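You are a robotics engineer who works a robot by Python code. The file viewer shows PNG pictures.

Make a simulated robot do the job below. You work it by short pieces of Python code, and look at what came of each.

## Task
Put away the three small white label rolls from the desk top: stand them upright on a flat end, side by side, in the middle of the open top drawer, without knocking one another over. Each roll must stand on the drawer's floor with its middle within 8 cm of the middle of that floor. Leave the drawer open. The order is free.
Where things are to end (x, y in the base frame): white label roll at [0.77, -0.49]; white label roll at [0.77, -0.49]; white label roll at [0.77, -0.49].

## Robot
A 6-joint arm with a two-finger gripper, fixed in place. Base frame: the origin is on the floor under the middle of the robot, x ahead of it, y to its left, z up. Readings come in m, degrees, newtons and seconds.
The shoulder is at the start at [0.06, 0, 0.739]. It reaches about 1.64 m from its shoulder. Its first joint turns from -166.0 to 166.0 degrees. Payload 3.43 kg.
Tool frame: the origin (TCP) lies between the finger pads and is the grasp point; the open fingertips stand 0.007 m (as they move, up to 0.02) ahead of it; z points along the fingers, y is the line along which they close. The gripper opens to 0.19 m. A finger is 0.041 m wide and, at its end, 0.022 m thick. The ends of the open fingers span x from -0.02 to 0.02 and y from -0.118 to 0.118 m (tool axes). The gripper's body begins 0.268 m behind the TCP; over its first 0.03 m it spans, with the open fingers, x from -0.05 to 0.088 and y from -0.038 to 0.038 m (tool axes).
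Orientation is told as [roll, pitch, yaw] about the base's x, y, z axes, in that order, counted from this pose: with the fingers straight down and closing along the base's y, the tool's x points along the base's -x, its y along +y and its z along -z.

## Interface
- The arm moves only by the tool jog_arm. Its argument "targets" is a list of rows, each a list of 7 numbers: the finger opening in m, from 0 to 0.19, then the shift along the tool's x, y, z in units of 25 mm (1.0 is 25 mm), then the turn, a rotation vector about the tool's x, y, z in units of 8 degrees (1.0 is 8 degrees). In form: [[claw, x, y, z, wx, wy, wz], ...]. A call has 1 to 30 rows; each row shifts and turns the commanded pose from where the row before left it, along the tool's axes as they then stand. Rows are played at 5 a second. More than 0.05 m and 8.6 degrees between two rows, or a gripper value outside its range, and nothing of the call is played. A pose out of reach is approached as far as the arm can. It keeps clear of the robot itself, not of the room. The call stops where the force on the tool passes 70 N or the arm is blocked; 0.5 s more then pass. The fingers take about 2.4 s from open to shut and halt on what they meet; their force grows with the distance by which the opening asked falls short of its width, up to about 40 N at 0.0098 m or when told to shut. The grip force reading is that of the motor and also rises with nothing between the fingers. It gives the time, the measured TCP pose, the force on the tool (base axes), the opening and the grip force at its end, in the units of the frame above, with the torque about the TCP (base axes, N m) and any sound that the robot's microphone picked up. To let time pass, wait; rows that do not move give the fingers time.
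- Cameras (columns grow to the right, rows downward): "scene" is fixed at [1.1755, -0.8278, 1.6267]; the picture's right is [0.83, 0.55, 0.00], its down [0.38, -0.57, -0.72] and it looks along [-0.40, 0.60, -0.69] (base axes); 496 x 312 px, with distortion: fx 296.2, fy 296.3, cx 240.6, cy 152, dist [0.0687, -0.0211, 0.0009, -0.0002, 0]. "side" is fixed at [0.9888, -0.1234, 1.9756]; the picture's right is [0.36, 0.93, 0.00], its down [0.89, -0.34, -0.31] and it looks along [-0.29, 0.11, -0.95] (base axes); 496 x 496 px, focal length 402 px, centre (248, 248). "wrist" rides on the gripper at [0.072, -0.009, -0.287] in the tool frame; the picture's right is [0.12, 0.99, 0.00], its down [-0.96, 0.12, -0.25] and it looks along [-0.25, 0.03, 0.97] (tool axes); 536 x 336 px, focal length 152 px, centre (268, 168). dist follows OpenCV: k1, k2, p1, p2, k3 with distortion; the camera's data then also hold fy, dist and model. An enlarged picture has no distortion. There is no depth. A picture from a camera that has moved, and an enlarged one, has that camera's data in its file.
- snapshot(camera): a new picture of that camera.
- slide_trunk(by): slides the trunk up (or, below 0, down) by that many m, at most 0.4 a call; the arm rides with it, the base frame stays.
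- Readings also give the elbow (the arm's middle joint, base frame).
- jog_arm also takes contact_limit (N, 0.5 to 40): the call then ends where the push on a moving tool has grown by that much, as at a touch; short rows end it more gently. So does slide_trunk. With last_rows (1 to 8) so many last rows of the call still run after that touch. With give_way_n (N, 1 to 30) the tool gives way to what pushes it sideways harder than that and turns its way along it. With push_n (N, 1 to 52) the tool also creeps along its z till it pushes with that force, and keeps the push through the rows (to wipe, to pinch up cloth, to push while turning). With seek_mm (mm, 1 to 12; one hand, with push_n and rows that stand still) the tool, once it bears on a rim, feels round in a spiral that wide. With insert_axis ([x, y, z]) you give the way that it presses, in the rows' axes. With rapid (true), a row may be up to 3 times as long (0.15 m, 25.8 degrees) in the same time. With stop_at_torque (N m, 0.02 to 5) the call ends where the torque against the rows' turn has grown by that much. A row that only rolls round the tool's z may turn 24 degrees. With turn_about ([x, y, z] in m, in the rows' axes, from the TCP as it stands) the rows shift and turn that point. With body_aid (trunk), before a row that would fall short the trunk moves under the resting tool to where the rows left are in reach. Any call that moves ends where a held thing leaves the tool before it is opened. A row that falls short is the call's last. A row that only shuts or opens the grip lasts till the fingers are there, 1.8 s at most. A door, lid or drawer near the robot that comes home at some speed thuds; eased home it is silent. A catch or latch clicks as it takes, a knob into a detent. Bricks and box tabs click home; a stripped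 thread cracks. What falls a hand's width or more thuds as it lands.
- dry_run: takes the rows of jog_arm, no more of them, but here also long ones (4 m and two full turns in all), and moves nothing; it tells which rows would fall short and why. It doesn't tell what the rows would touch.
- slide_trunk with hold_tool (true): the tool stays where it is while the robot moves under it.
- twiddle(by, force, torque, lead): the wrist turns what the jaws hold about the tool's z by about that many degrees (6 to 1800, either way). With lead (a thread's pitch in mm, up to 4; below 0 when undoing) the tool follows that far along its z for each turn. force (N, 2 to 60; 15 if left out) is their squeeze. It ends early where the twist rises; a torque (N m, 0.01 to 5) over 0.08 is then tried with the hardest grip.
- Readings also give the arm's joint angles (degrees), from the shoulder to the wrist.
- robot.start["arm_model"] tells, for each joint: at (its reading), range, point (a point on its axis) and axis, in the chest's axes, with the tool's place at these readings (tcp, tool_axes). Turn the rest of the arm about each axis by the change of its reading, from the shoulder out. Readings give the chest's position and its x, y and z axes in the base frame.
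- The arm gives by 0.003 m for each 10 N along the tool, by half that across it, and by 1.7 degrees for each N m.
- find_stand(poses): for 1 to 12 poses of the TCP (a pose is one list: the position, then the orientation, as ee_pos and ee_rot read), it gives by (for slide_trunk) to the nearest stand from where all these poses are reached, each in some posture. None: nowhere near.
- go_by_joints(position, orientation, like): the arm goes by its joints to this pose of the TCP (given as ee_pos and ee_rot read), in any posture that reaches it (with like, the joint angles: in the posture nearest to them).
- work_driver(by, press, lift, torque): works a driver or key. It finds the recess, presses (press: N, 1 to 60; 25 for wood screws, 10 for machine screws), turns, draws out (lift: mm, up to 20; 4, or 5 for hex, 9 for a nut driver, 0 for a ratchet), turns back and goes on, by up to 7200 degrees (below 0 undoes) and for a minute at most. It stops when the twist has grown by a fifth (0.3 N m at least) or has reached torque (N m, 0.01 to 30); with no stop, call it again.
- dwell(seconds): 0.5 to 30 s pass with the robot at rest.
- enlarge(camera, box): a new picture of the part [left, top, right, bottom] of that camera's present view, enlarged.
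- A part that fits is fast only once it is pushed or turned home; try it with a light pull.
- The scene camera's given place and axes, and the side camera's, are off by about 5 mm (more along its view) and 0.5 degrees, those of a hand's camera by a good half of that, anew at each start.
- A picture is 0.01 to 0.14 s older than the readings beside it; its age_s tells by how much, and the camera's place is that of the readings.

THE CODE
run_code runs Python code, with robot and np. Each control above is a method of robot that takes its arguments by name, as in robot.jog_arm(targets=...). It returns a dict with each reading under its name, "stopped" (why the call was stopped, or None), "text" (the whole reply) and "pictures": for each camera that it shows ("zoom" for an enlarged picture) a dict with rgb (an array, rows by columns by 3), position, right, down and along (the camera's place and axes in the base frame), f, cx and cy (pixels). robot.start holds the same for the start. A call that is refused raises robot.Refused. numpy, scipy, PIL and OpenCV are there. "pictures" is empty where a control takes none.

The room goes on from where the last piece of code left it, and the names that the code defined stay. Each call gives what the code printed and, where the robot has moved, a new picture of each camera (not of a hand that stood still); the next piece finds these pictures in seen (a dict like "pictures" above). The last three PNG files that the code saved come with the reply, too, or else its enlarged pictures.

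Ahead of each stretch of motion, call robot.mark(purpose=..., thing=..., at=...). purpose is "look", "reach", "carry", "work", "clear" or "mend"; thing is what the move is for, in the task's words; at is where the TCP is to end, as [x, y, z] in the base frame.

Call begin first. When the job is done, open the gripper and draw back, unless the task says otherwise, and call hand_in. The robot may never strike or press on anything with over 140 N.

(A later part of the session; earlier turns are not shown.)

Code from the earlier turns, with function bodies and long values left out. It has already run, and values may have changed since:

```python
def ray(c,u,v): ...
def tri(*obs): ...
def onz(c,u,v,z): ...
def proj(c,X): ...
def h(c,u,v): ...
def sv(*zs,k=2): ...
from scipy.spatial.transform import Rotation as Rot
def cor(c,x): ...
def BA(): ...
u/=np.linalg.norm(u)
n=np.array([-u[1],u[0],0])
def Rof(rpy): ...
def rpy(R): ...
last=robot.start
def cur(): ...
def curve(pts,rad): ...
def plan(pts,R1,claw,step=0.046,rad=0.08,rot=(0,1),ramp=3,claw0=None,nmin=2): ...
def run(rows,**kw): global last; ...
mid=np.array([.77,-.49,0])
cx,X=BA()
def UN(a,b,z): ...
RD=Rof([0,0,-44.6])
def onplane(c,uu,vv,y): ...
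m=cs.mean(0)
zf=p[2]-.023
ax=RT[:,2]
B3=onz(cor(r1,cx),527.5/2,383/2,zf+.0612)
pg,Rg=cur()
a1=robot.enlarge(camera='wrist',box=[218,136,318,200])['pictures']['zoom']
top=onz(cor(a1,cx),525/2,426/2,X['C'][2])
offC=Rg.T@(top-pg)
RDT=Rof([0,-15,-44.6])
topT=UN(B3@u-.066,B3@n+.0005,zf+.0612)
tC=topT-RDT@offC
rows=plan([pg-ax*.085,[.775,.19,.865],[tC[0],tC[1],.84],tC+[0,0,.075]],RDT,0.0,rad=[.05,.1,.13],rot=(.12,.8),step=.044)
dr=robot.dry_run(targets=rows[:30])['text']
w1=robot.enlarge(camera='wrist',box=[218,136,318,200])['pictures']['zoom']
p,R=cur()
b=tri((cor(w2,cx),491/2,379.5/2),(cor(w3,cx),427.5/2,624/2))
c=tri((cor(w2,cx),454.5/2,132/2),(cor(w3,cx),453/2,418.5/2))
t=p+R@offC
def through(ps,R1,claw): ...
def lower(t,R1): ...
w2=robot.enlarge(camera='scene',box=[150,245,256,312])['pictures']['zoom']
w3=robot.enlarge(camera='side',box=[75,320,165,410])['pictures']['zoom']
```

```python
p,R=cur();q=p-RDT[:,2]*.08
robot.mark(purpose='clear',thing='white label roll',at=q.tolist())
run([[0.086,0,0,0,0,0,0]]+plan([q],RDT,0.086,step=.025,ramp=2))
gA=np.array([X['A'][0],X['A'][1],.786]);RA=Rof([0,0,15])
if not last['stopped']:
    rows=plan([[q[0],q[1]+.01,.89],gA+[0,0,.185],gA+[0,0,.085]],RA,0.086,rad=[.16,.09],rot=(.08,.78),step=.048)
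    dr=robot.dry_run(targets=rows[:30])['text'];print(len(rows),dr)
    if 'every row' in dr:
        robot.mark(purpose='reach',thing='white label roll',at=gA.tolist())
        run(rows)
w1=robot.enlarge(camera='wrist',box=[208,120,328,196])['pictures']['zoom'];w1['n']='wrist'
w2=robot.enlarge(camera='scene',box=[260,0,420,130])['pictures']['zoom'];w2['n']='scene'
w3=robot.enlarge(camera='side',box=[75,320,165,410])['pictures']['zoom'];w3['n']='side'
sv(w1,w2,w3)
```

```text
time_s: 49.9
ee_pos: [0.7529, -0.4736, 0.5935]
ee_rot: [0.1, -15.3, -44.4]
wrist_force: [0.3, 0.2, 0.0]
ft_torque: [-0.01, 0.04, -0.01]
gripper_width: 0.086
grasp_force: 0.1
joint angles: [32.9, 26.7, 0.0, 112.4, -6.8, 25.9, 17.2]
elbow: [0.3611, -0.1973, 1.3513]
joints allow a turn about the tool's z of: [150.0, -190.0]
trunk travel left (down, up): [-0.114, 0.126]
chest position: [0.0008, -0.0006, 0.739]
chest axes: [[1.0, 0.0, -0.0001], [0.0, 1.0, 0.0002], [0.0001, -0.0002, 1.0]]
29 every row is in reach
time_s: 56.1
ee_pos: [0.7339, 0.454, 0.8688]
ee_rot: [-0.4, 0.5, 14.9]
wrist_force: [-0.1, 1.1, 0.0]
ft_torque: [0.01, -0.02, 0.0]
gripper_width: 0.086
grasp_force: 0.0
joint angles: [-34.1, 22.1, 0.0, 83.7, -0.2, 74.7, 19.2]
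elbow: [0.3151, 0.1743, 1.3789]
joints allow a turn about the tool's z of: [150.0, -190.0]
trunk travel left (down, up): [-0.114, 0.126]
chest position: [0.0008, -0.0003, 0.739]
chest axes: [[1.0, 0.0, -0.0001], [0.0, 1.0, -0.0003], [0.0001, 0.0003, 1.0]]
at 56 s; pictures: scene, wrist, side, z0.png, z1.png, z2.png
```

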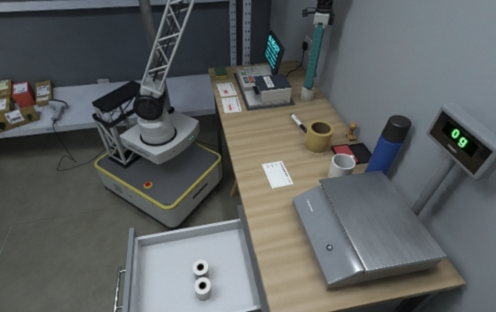

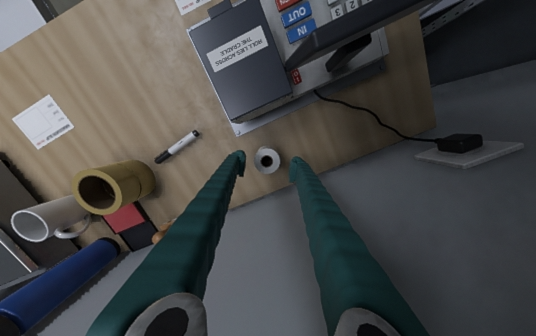

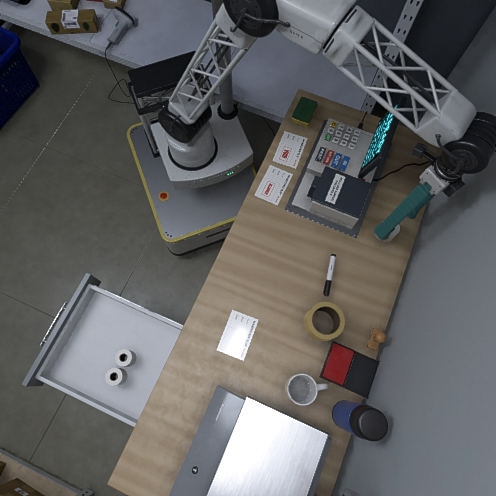

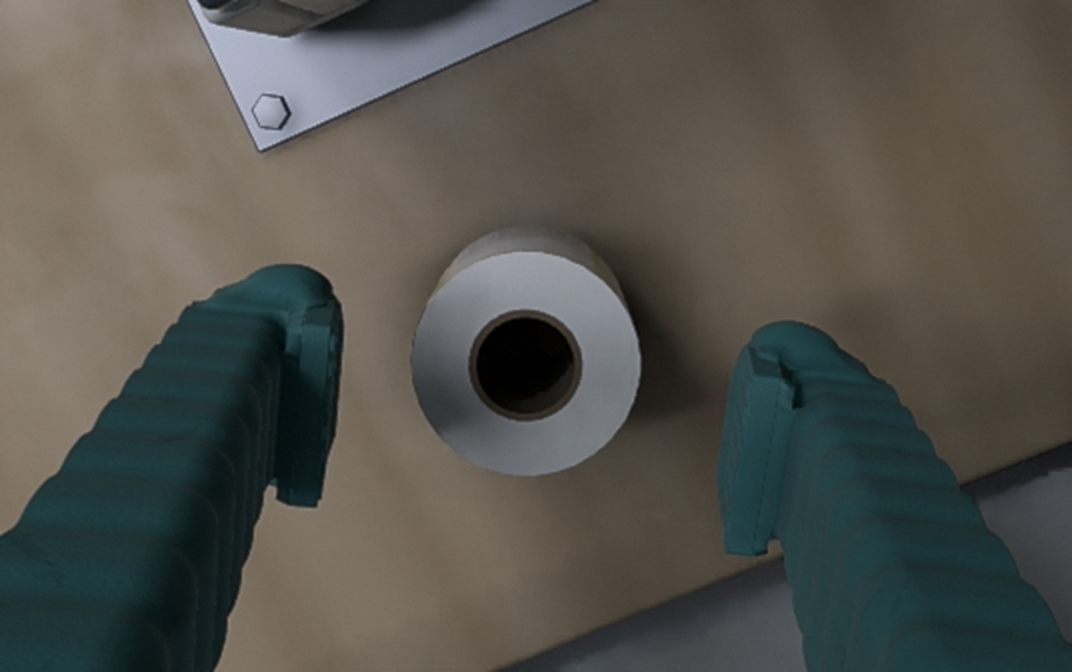

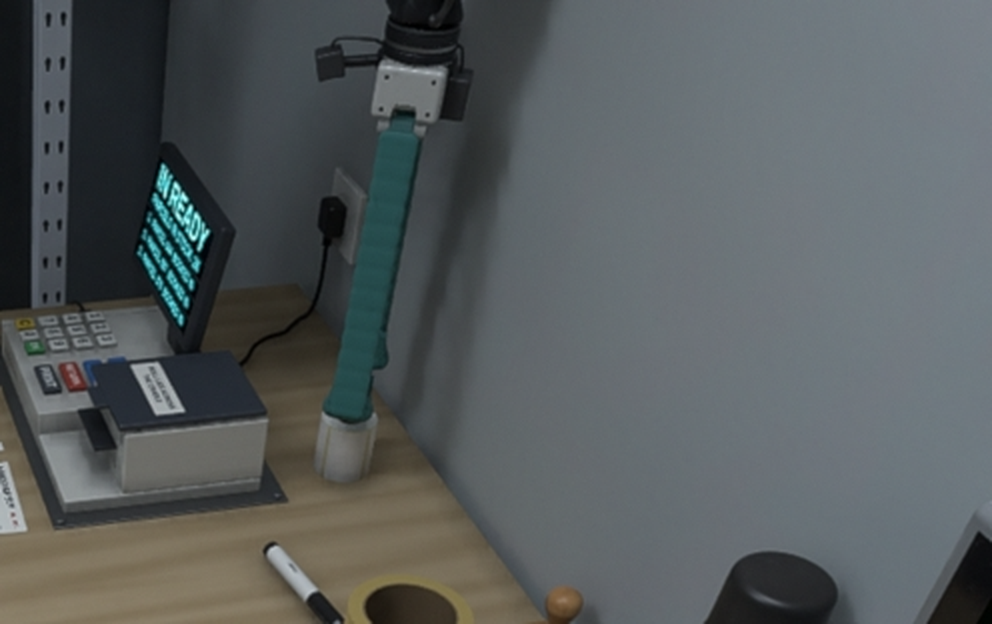

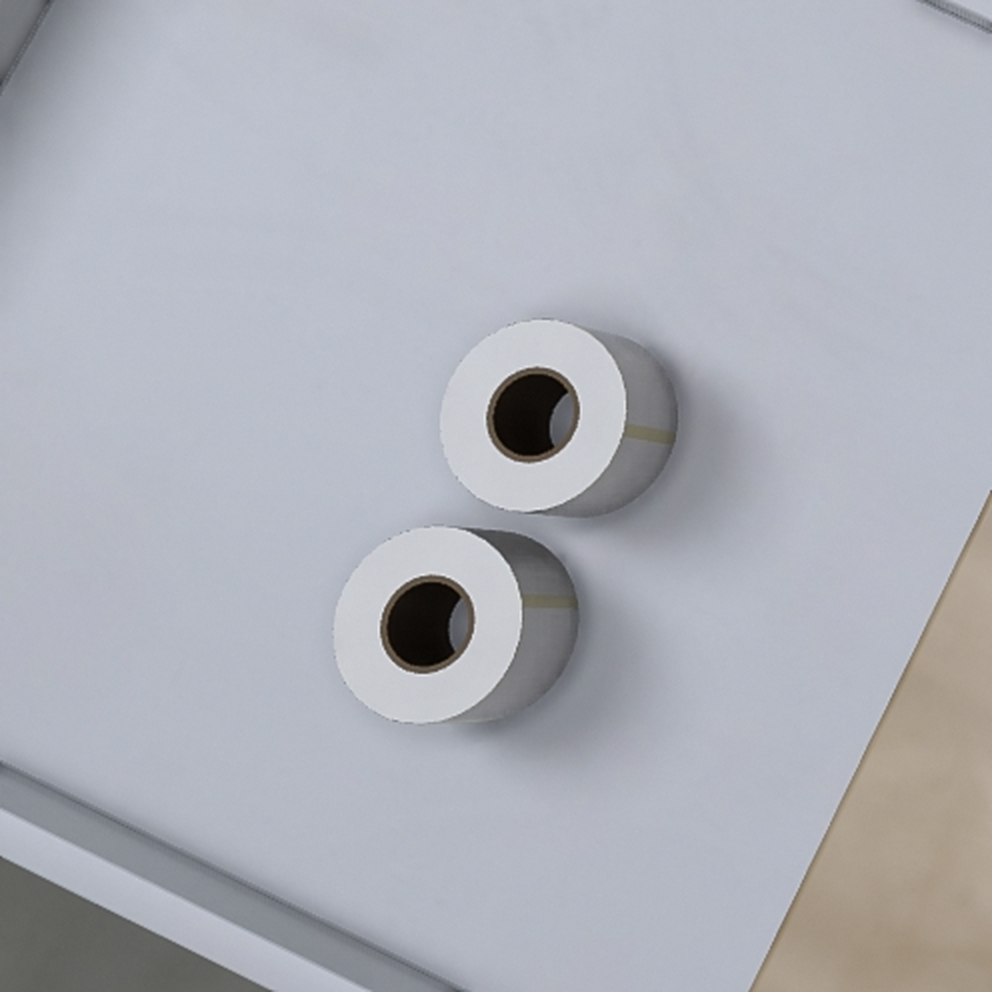

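```python
p,R=cur()
A2=onz(cor(w1,cx),526/2,365/2,X['A'][2])+R[:,1]*.0013;print(A2,X['A'])
C3=onz(cor(w3,cx),533.5/2,414.5/2,.5563);print('middle roll',C3@u,C3@n)
assert np.linalg.norm(A2-X['A'])<.006
gA=np.array([A2[0],A2[1],.786])
robot.mark(purpose='reach',thing='white label roll',at=gA.tolist())
run(plan([gA+[0,0,.05],gA],RA,0.086,step=0.02,rad=.02,ramp=2)+[[0.0,0,0,0,0,0,0]])
pg,Rg=cur()
a1=robot.enlarge(camera='wrist',box=[218,136,318,200])['pictures']['zoom'];a1['n']='wrist'
k2=robot.enlarge(camera='scene',box=[265,65,348,117])['pictures']['zoom'];k2['n']='scene'
sv(a1,k2)
```

```text
[0.7339 0.4518 0.8243] [0.7318 0.4518 0.8243]
middle roll 0.8900183660164908 0.19030085105951527
time_s: 59.2
ee_pos: [0.7339, 0.453, 0.7862]
ee_rot: [0.3, 0.0, 14.9]
wrist_force: [0.5, -0.7, 0.8]
ft_torque: [0.02, -0.05, 0.04]
gripper_width: 0.0583
grasp_force: 38.5
joint angles: [-33.8, 23.3, 0.0, 91.0, 0.4, 65.4, 18.7]
elbow: [0.3298, 0.1805, 1.369]
joints allow a turn about the tool's z of: [150.0, -190.0]
trunk travel left (down, up): [-0.114, 0.126]
chest position: [0.0007, -0.0004, 0.739]
chest axes: [[1.0, 0.0, -0.0001], [0.0, 1.0, -0.0002], [0.0001, 0.0002, 1.0]]
at 59 s; pictures: scene, wrist, side, z0.png, z1.png
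```

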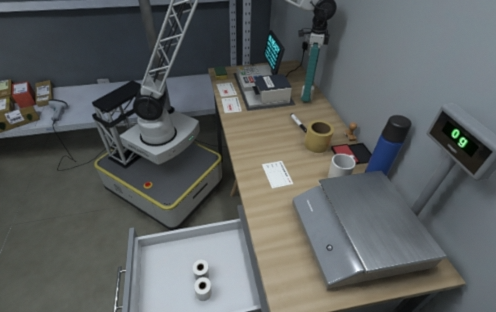

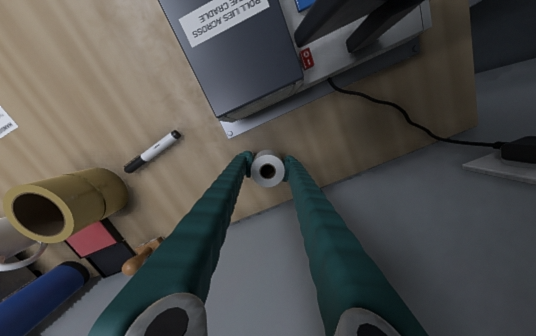

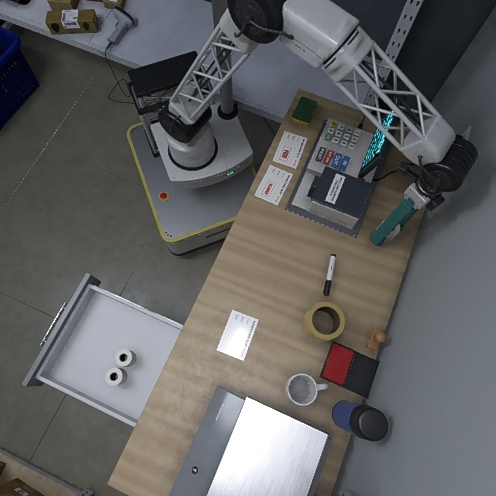

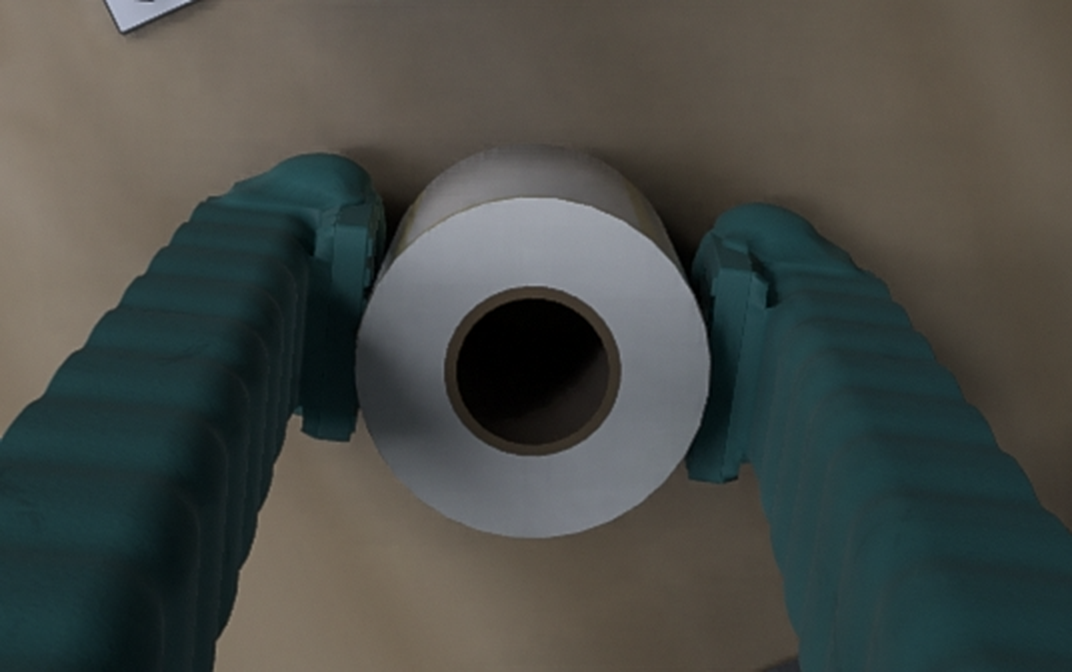

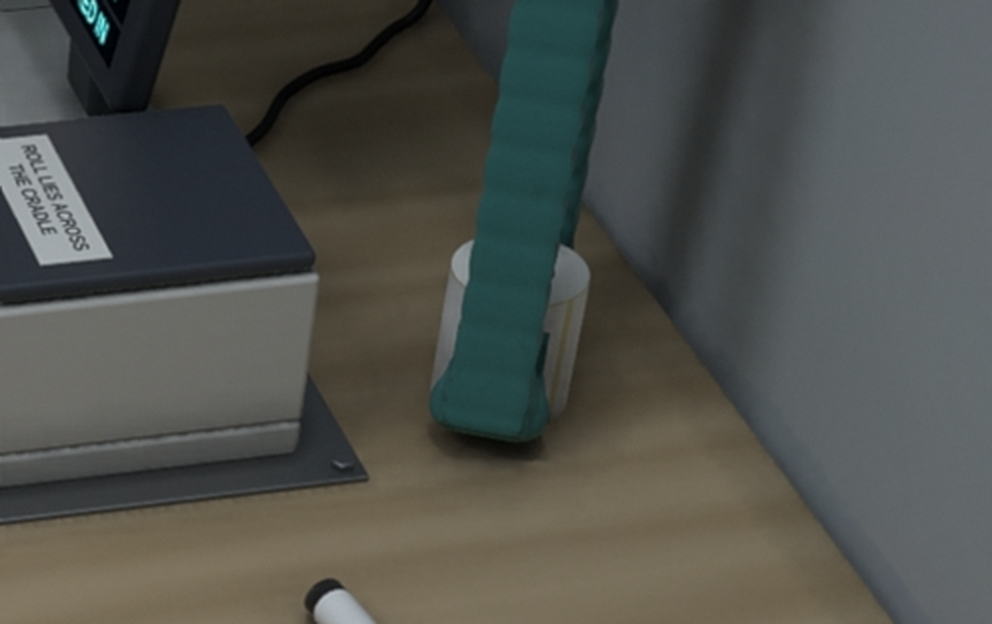

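```python
top=onz(cor(a1,cx),533/2,371/2,X['A'][2]);offA=Rg.T@(top-pg);print('top in tool',offA)
tA=UN(C3@u-.066,C3@n+.0005,zf+.0612)-RD@offA;print(tA)
rows=plan([pg+[.004,0,.08],[.778,.33,.87],[tA[0],tA[1],.84],tA+[0,0,.075]],RD,0.0,rad=[.05,.08,.13],rot=(.14,.8),step=.044)
dr=robot.dry_run(targets=rows[:30])['text'];print(len(rows),dr)
if 'every row' in dr and len(rows)<=30:
    robot.mark(purpose='carry',thing='white label roll',at=tA.tolist())
    run(rows)
w1=robot.enlarge(camera='wrist',box=[208,136,328,212])['pictures']['zoom'];w1['n']='wrist'
w2=robot.enlarge(camera='scene',box=[140,228,270,312])['pictures']['zoom'];w2['n']='scene'
w3=robot.enlarge(camera='side',box=[80,310,170,400])['pictures']['zoom'];w3['n']='side'
sv(w1,w2,w3)
p,R=cur();t=p+R@offA;print(t@u,t@n)
```

```text
top in tool [ 0.0017 -0.0011 -0.0381]
[ 0.7226 -0.4431  0.5161]
30 every row is in reach
time_s: 65.8
ee_pos: [0.7265, -0.4464, 0.5918]
ee_rot: [0.1, -0.5, -44.5]
wrist_force: [-0.7, 0.2, -1.1]
ft_torque: [0.0, -0.02, 0.02]
gripper_width: 0.0583
grasp_force: 37.1
joint angles: [33.8, 30.1, 0.0, 103.7, 0.0, 45.8, 10.6]
elbow: [0.3841, -0.2175, 1.328]
joints allow a turn about the tool's z of: [160.0, -180.0]
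trunk travel left (down, up): [-0.114, 0.126]
chest position: [0.0008, -0.0006, 0.739]
chest axes: [[1.0, 0.0, -0.0001], [0.0, 1.0, 0.0002], [0.0001, -0.0002, 1.0]]
0.8287462788592701 0.19108931652899241
at 66 s; pictures: scene, wrist, side, z0.png, z1.png, z2.png
```

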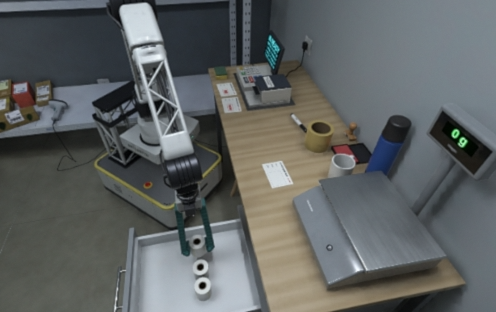

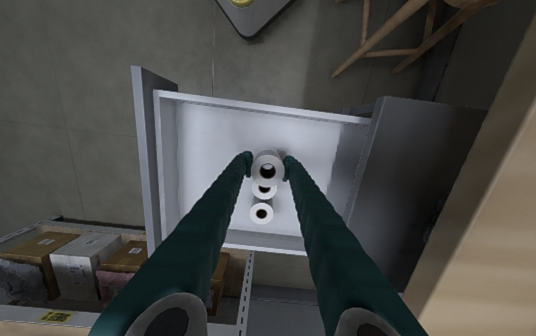

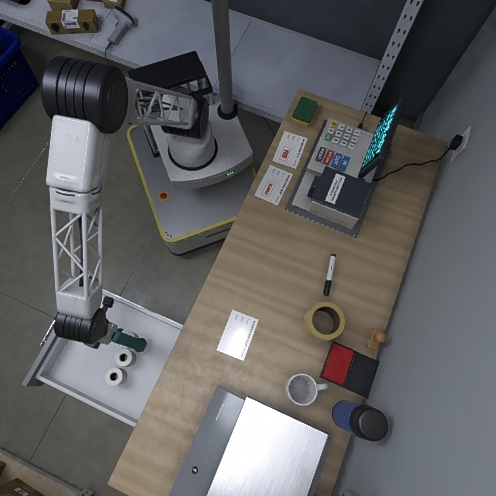

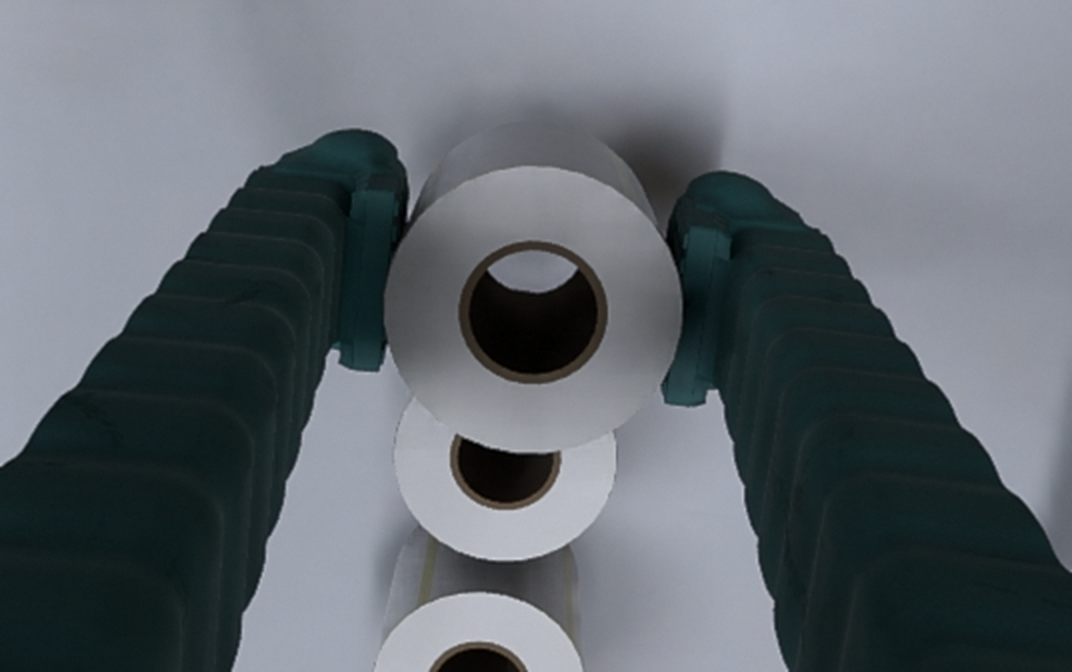

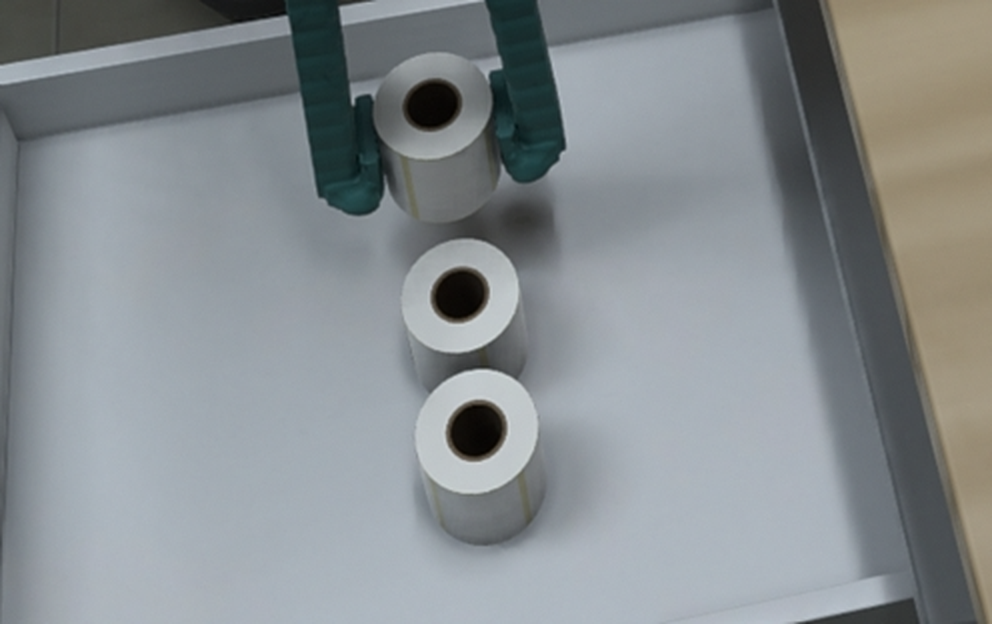

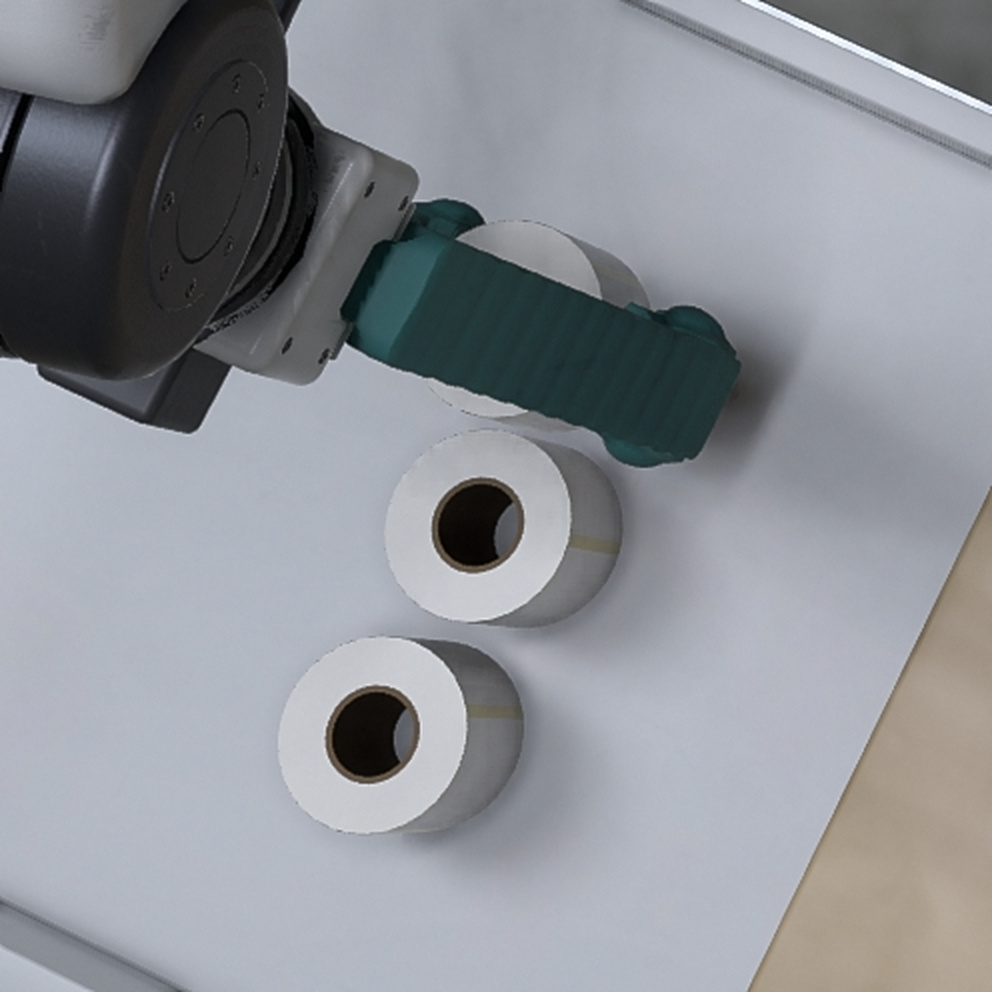

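```python
p,R=cur();H=p[2]-tA[2]
hs=list(np.linspace(H,.006,8)[1:])+[.003,.001,-.001,-.003,-.005]
robot.mark(purpose='carry',thing='white label roll',at=tA.tolist())
d=(p-tA)*[1,1,0]
run(through([tA+[0,0,a]+d*max(0,1-(i+1)/2) for i,a in enumerate(hs)],RD,0.0),contact_limit=3)
w1=robot.enlarge(camera='wrist',box=[188,136,348,250])['pictures']['zoom'];w1['n']='wrist'
w2=robot.enlarge(camera='scene',box=[140,228,270,312])['pictures']['zoom'];w2['n']='scene'
sv(w1,w2)
p,R=cur();t=p+R@offA;print(t@u,t@n)
```

```text
time_s: 69.8
ee_pos: [0.7218, -0.442, 0.5166]
ee_rot: [0.2, 0.0, -44.4]
wrist_force: [-0.3, -0.3, -1.0]
ft_torque: [0.01, 0.0, 0.0]
gripper_width: 0.0583
grasp_force: 37.2
joint angles: [33.8, 34.0, 0.0, 106.7, 0.3, 39.4, 10.4]
elbow: [0.4178, -0.2413, 1.2995]
joints allow a turn about the tool's z of: [160.0, -180.0]
trunk travel left (down, up): [-0.114, 0.126]
chest position: [0.0008, -0.0006, 0.7389]
chest axes: [[1.0, 0.0, -0.0001], [0.0, 1.0, 0.0001], [0.0001, -0.0001, 1.0]]
stopped in row 11: the force on the tool changed by as much as was asked; the commanded pose now lies on the row's line, as far along as the tool got
0.8226449056831582 0.19085347355884283
at 70 s; pictures: scene, wrist, side, z0.png, z1.png
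```

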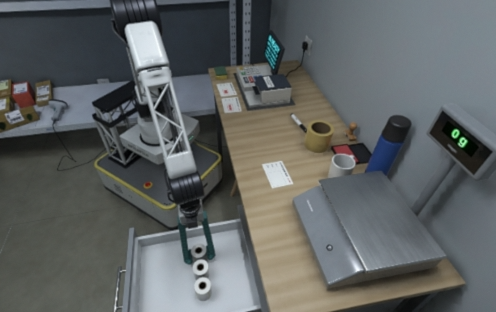

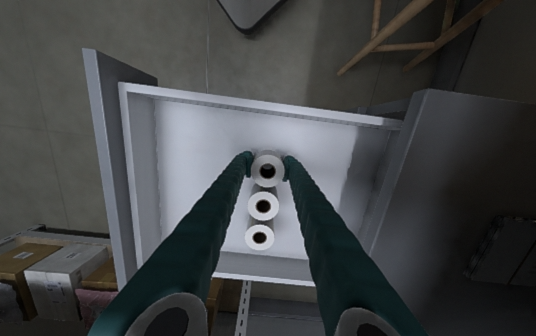

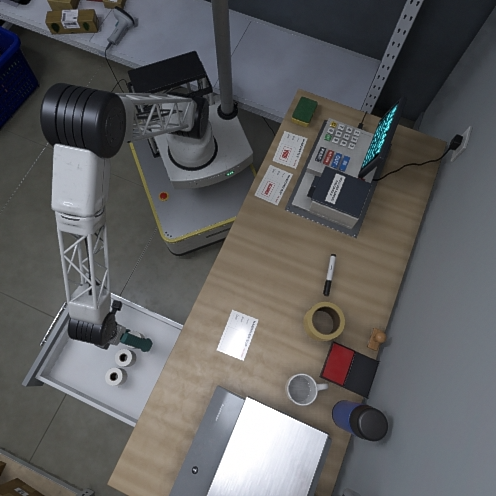

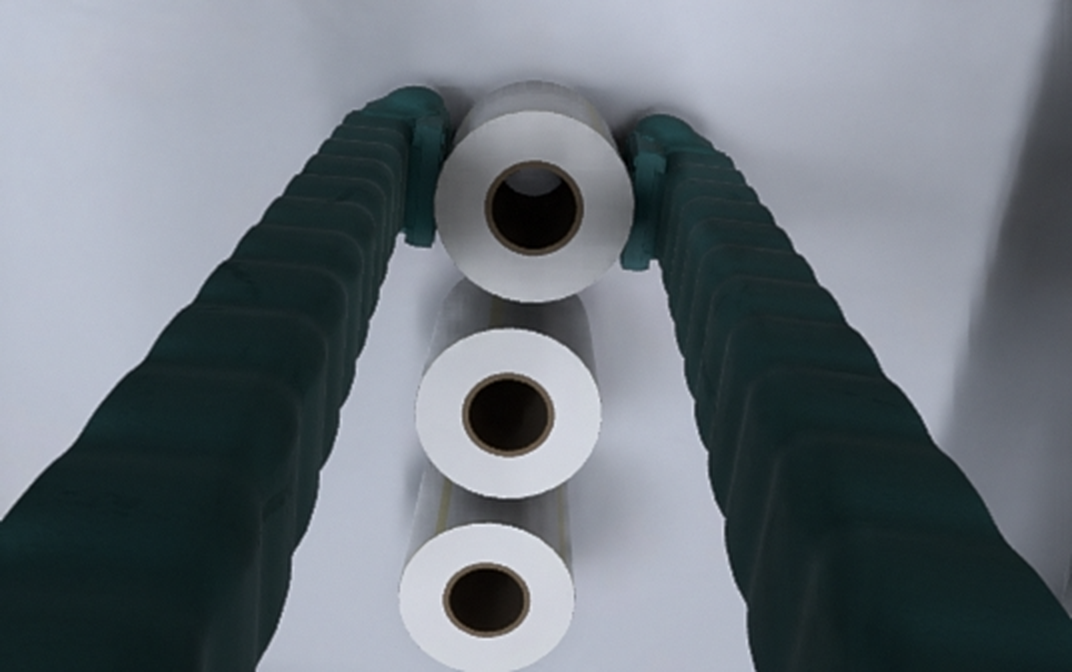

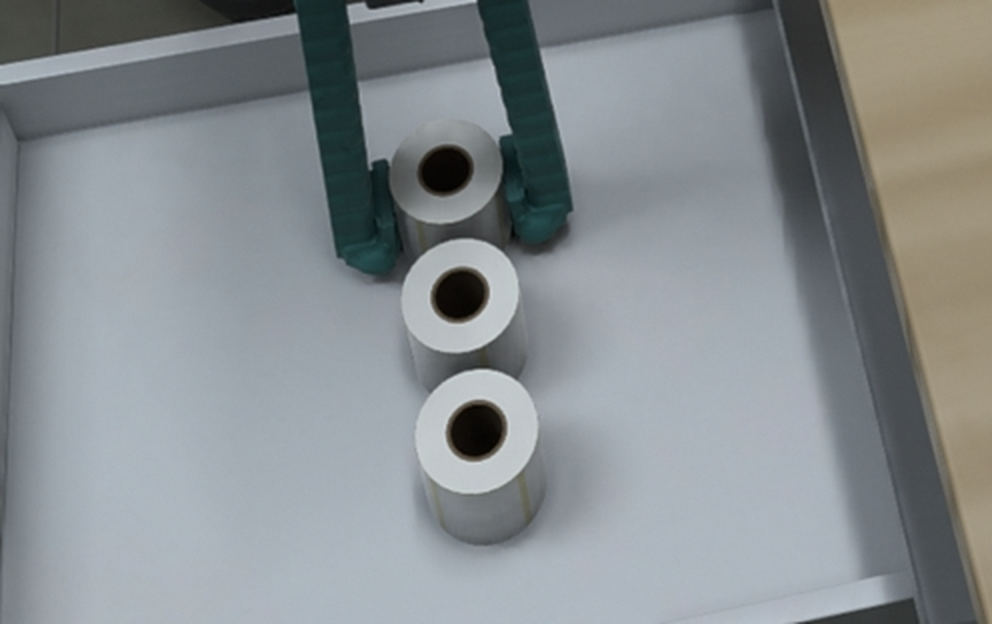

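```python
p,R=cur();q=p+[0,0,.30]
robot.mark(purpose='clear',thing='white label roll',at=q.tolist())
run([[0.09,0,0,0,0,0,0]]+plan([q],RD,0.09,step=.04,ramp=3))
w1=robot.enlarge(camera='wrist',box=[168,95,368,221])['pictures']['zoom'];w1['n']='wrist'
w2=robot.enlarge(camera='scene',box=[100,195,286,312])['pictures']['zoom'];w2['n']='scene'
w3=robot.enlarge(camera='side',box=[200,230,400,430])['pictures']['zoom'];w3['n']='side'
sv(w1,w2,w3)
```

```text
time_s: 73.4
ee_pos: [0.7236, -0.443, 0.8176]
ee_rot: [0.0, 0.3, -44.4]
wrist_force: [0.6, 1.1, -0.5]
ft_torque: [-0.01, -0.01, 0.01]
gripper_width: 0.0904
grasp_force: 0.0
joint angles: [33.7, 21.8, 0.0, 90.1, -0.1, 68.4, 10.8]
elbow: [0.3118, -0.1711, 1.3789]
joints allow a turn about the tool's z of: [160.0, -180.0]
trunk travel left (down, up): [-0.114, 0.126]
chest position: [0.0007, -0.0006, 0.739]
chest axes: [[1.0, 0.0, 0.0], [0.0, 1.0, 0.0], [0.0, 0.0, 1.0]]
at 73 s; pictures: scene, wrist, side, z0.png, z1.png, z2.png
```

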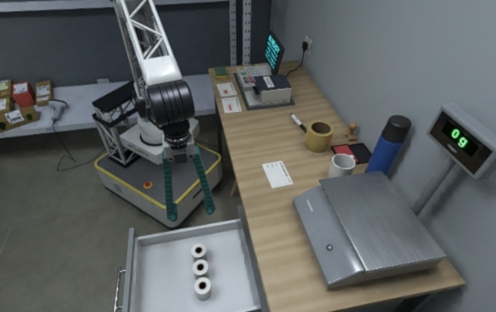

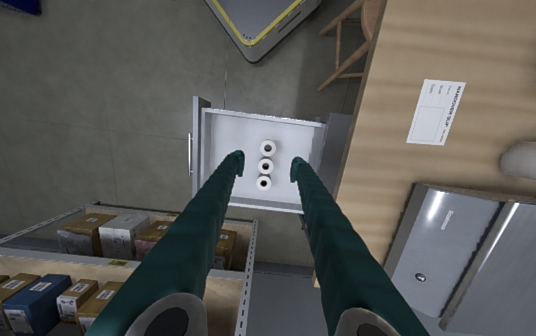

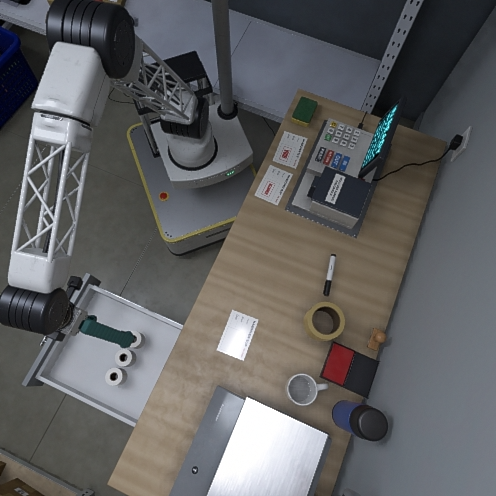

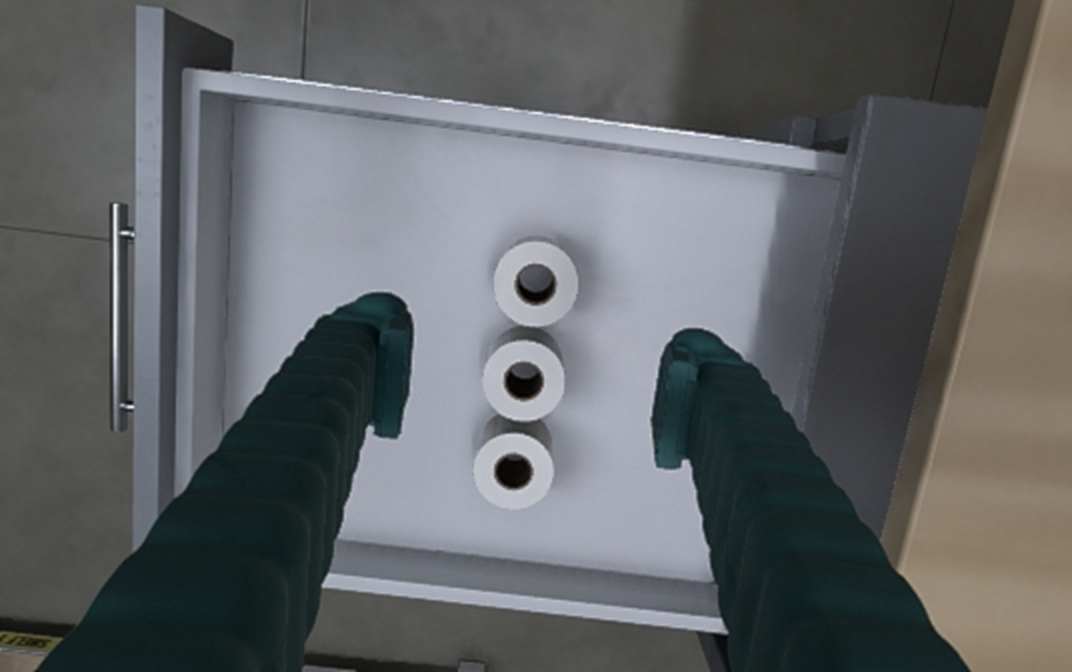

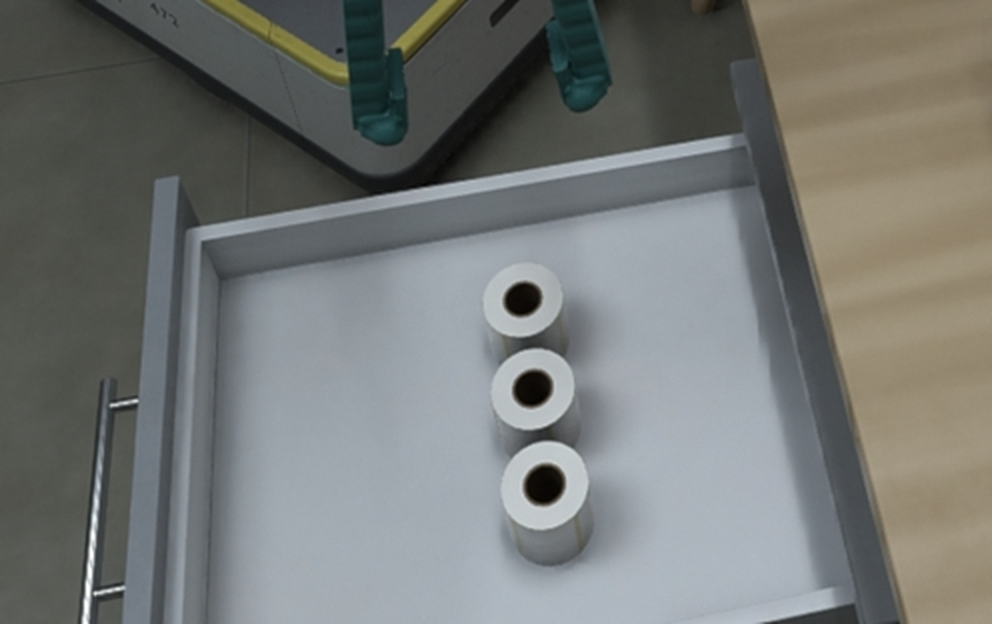

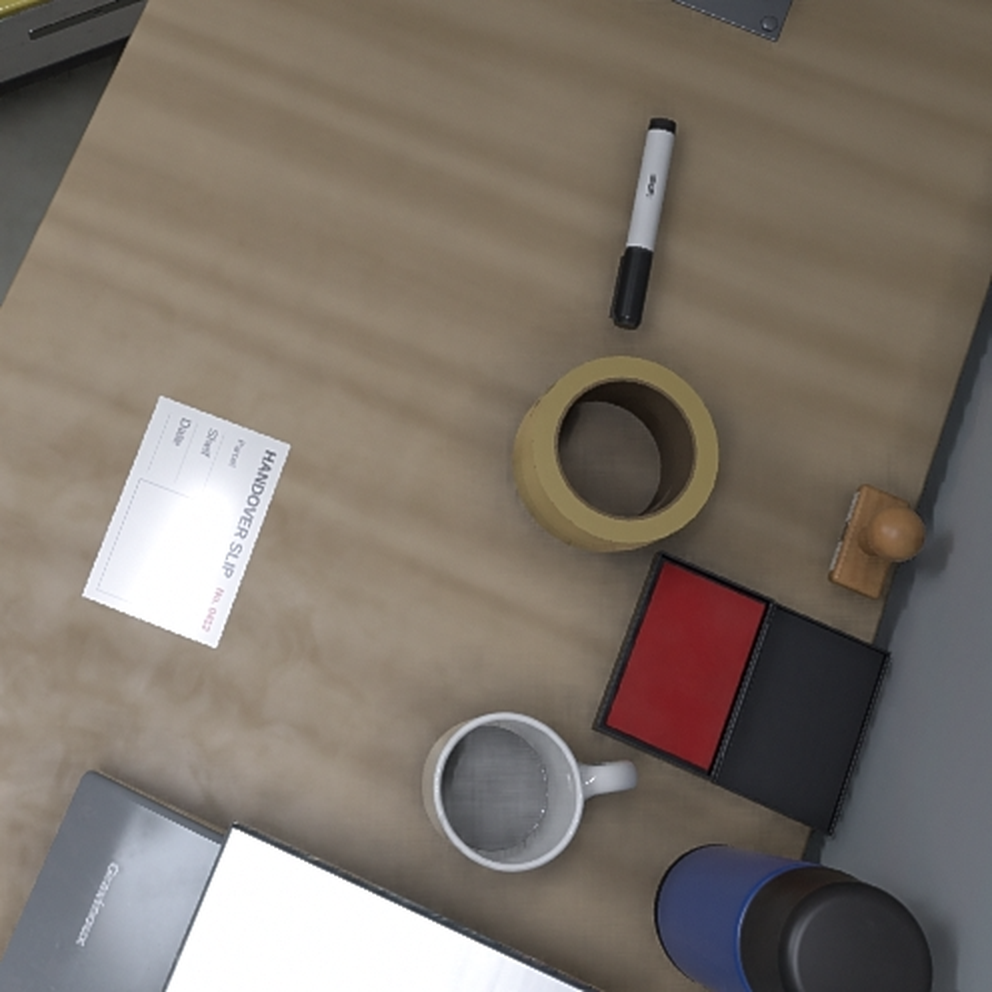

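```python
for a,b in [((536,284),(522.5,299)),((524,381),(532.5,388)),((513.5,471),(544.5,484))]:
    t,e=tri(h(cor(w1,cx),*a),h(cor(w2,cx),*b))
    print(t,e,'to measured middle',round(np.linalg.norm((t-m)[:2]),4),'to given',round(np.linalg.norm((t-mid)[:2]),4))
```

```text
[ 0.7189 -0.4416  0.5558] [0.0002, 0.0002] to measured middle 0.0675 to given 0.0704
[ 0.7671 -0.4895  0.556 ] [0.0001, 0.0001] to measured middle 0.0039 to given 0.003
[ 0.8149 -0.5363  0.5554] [0.0001, 0.0001] to measured middle 0.0675 to given 0.0645
at 73 s; pictures: none, as the robot has not moved
```

Request:
hand_in()

```text
Handed in.
```

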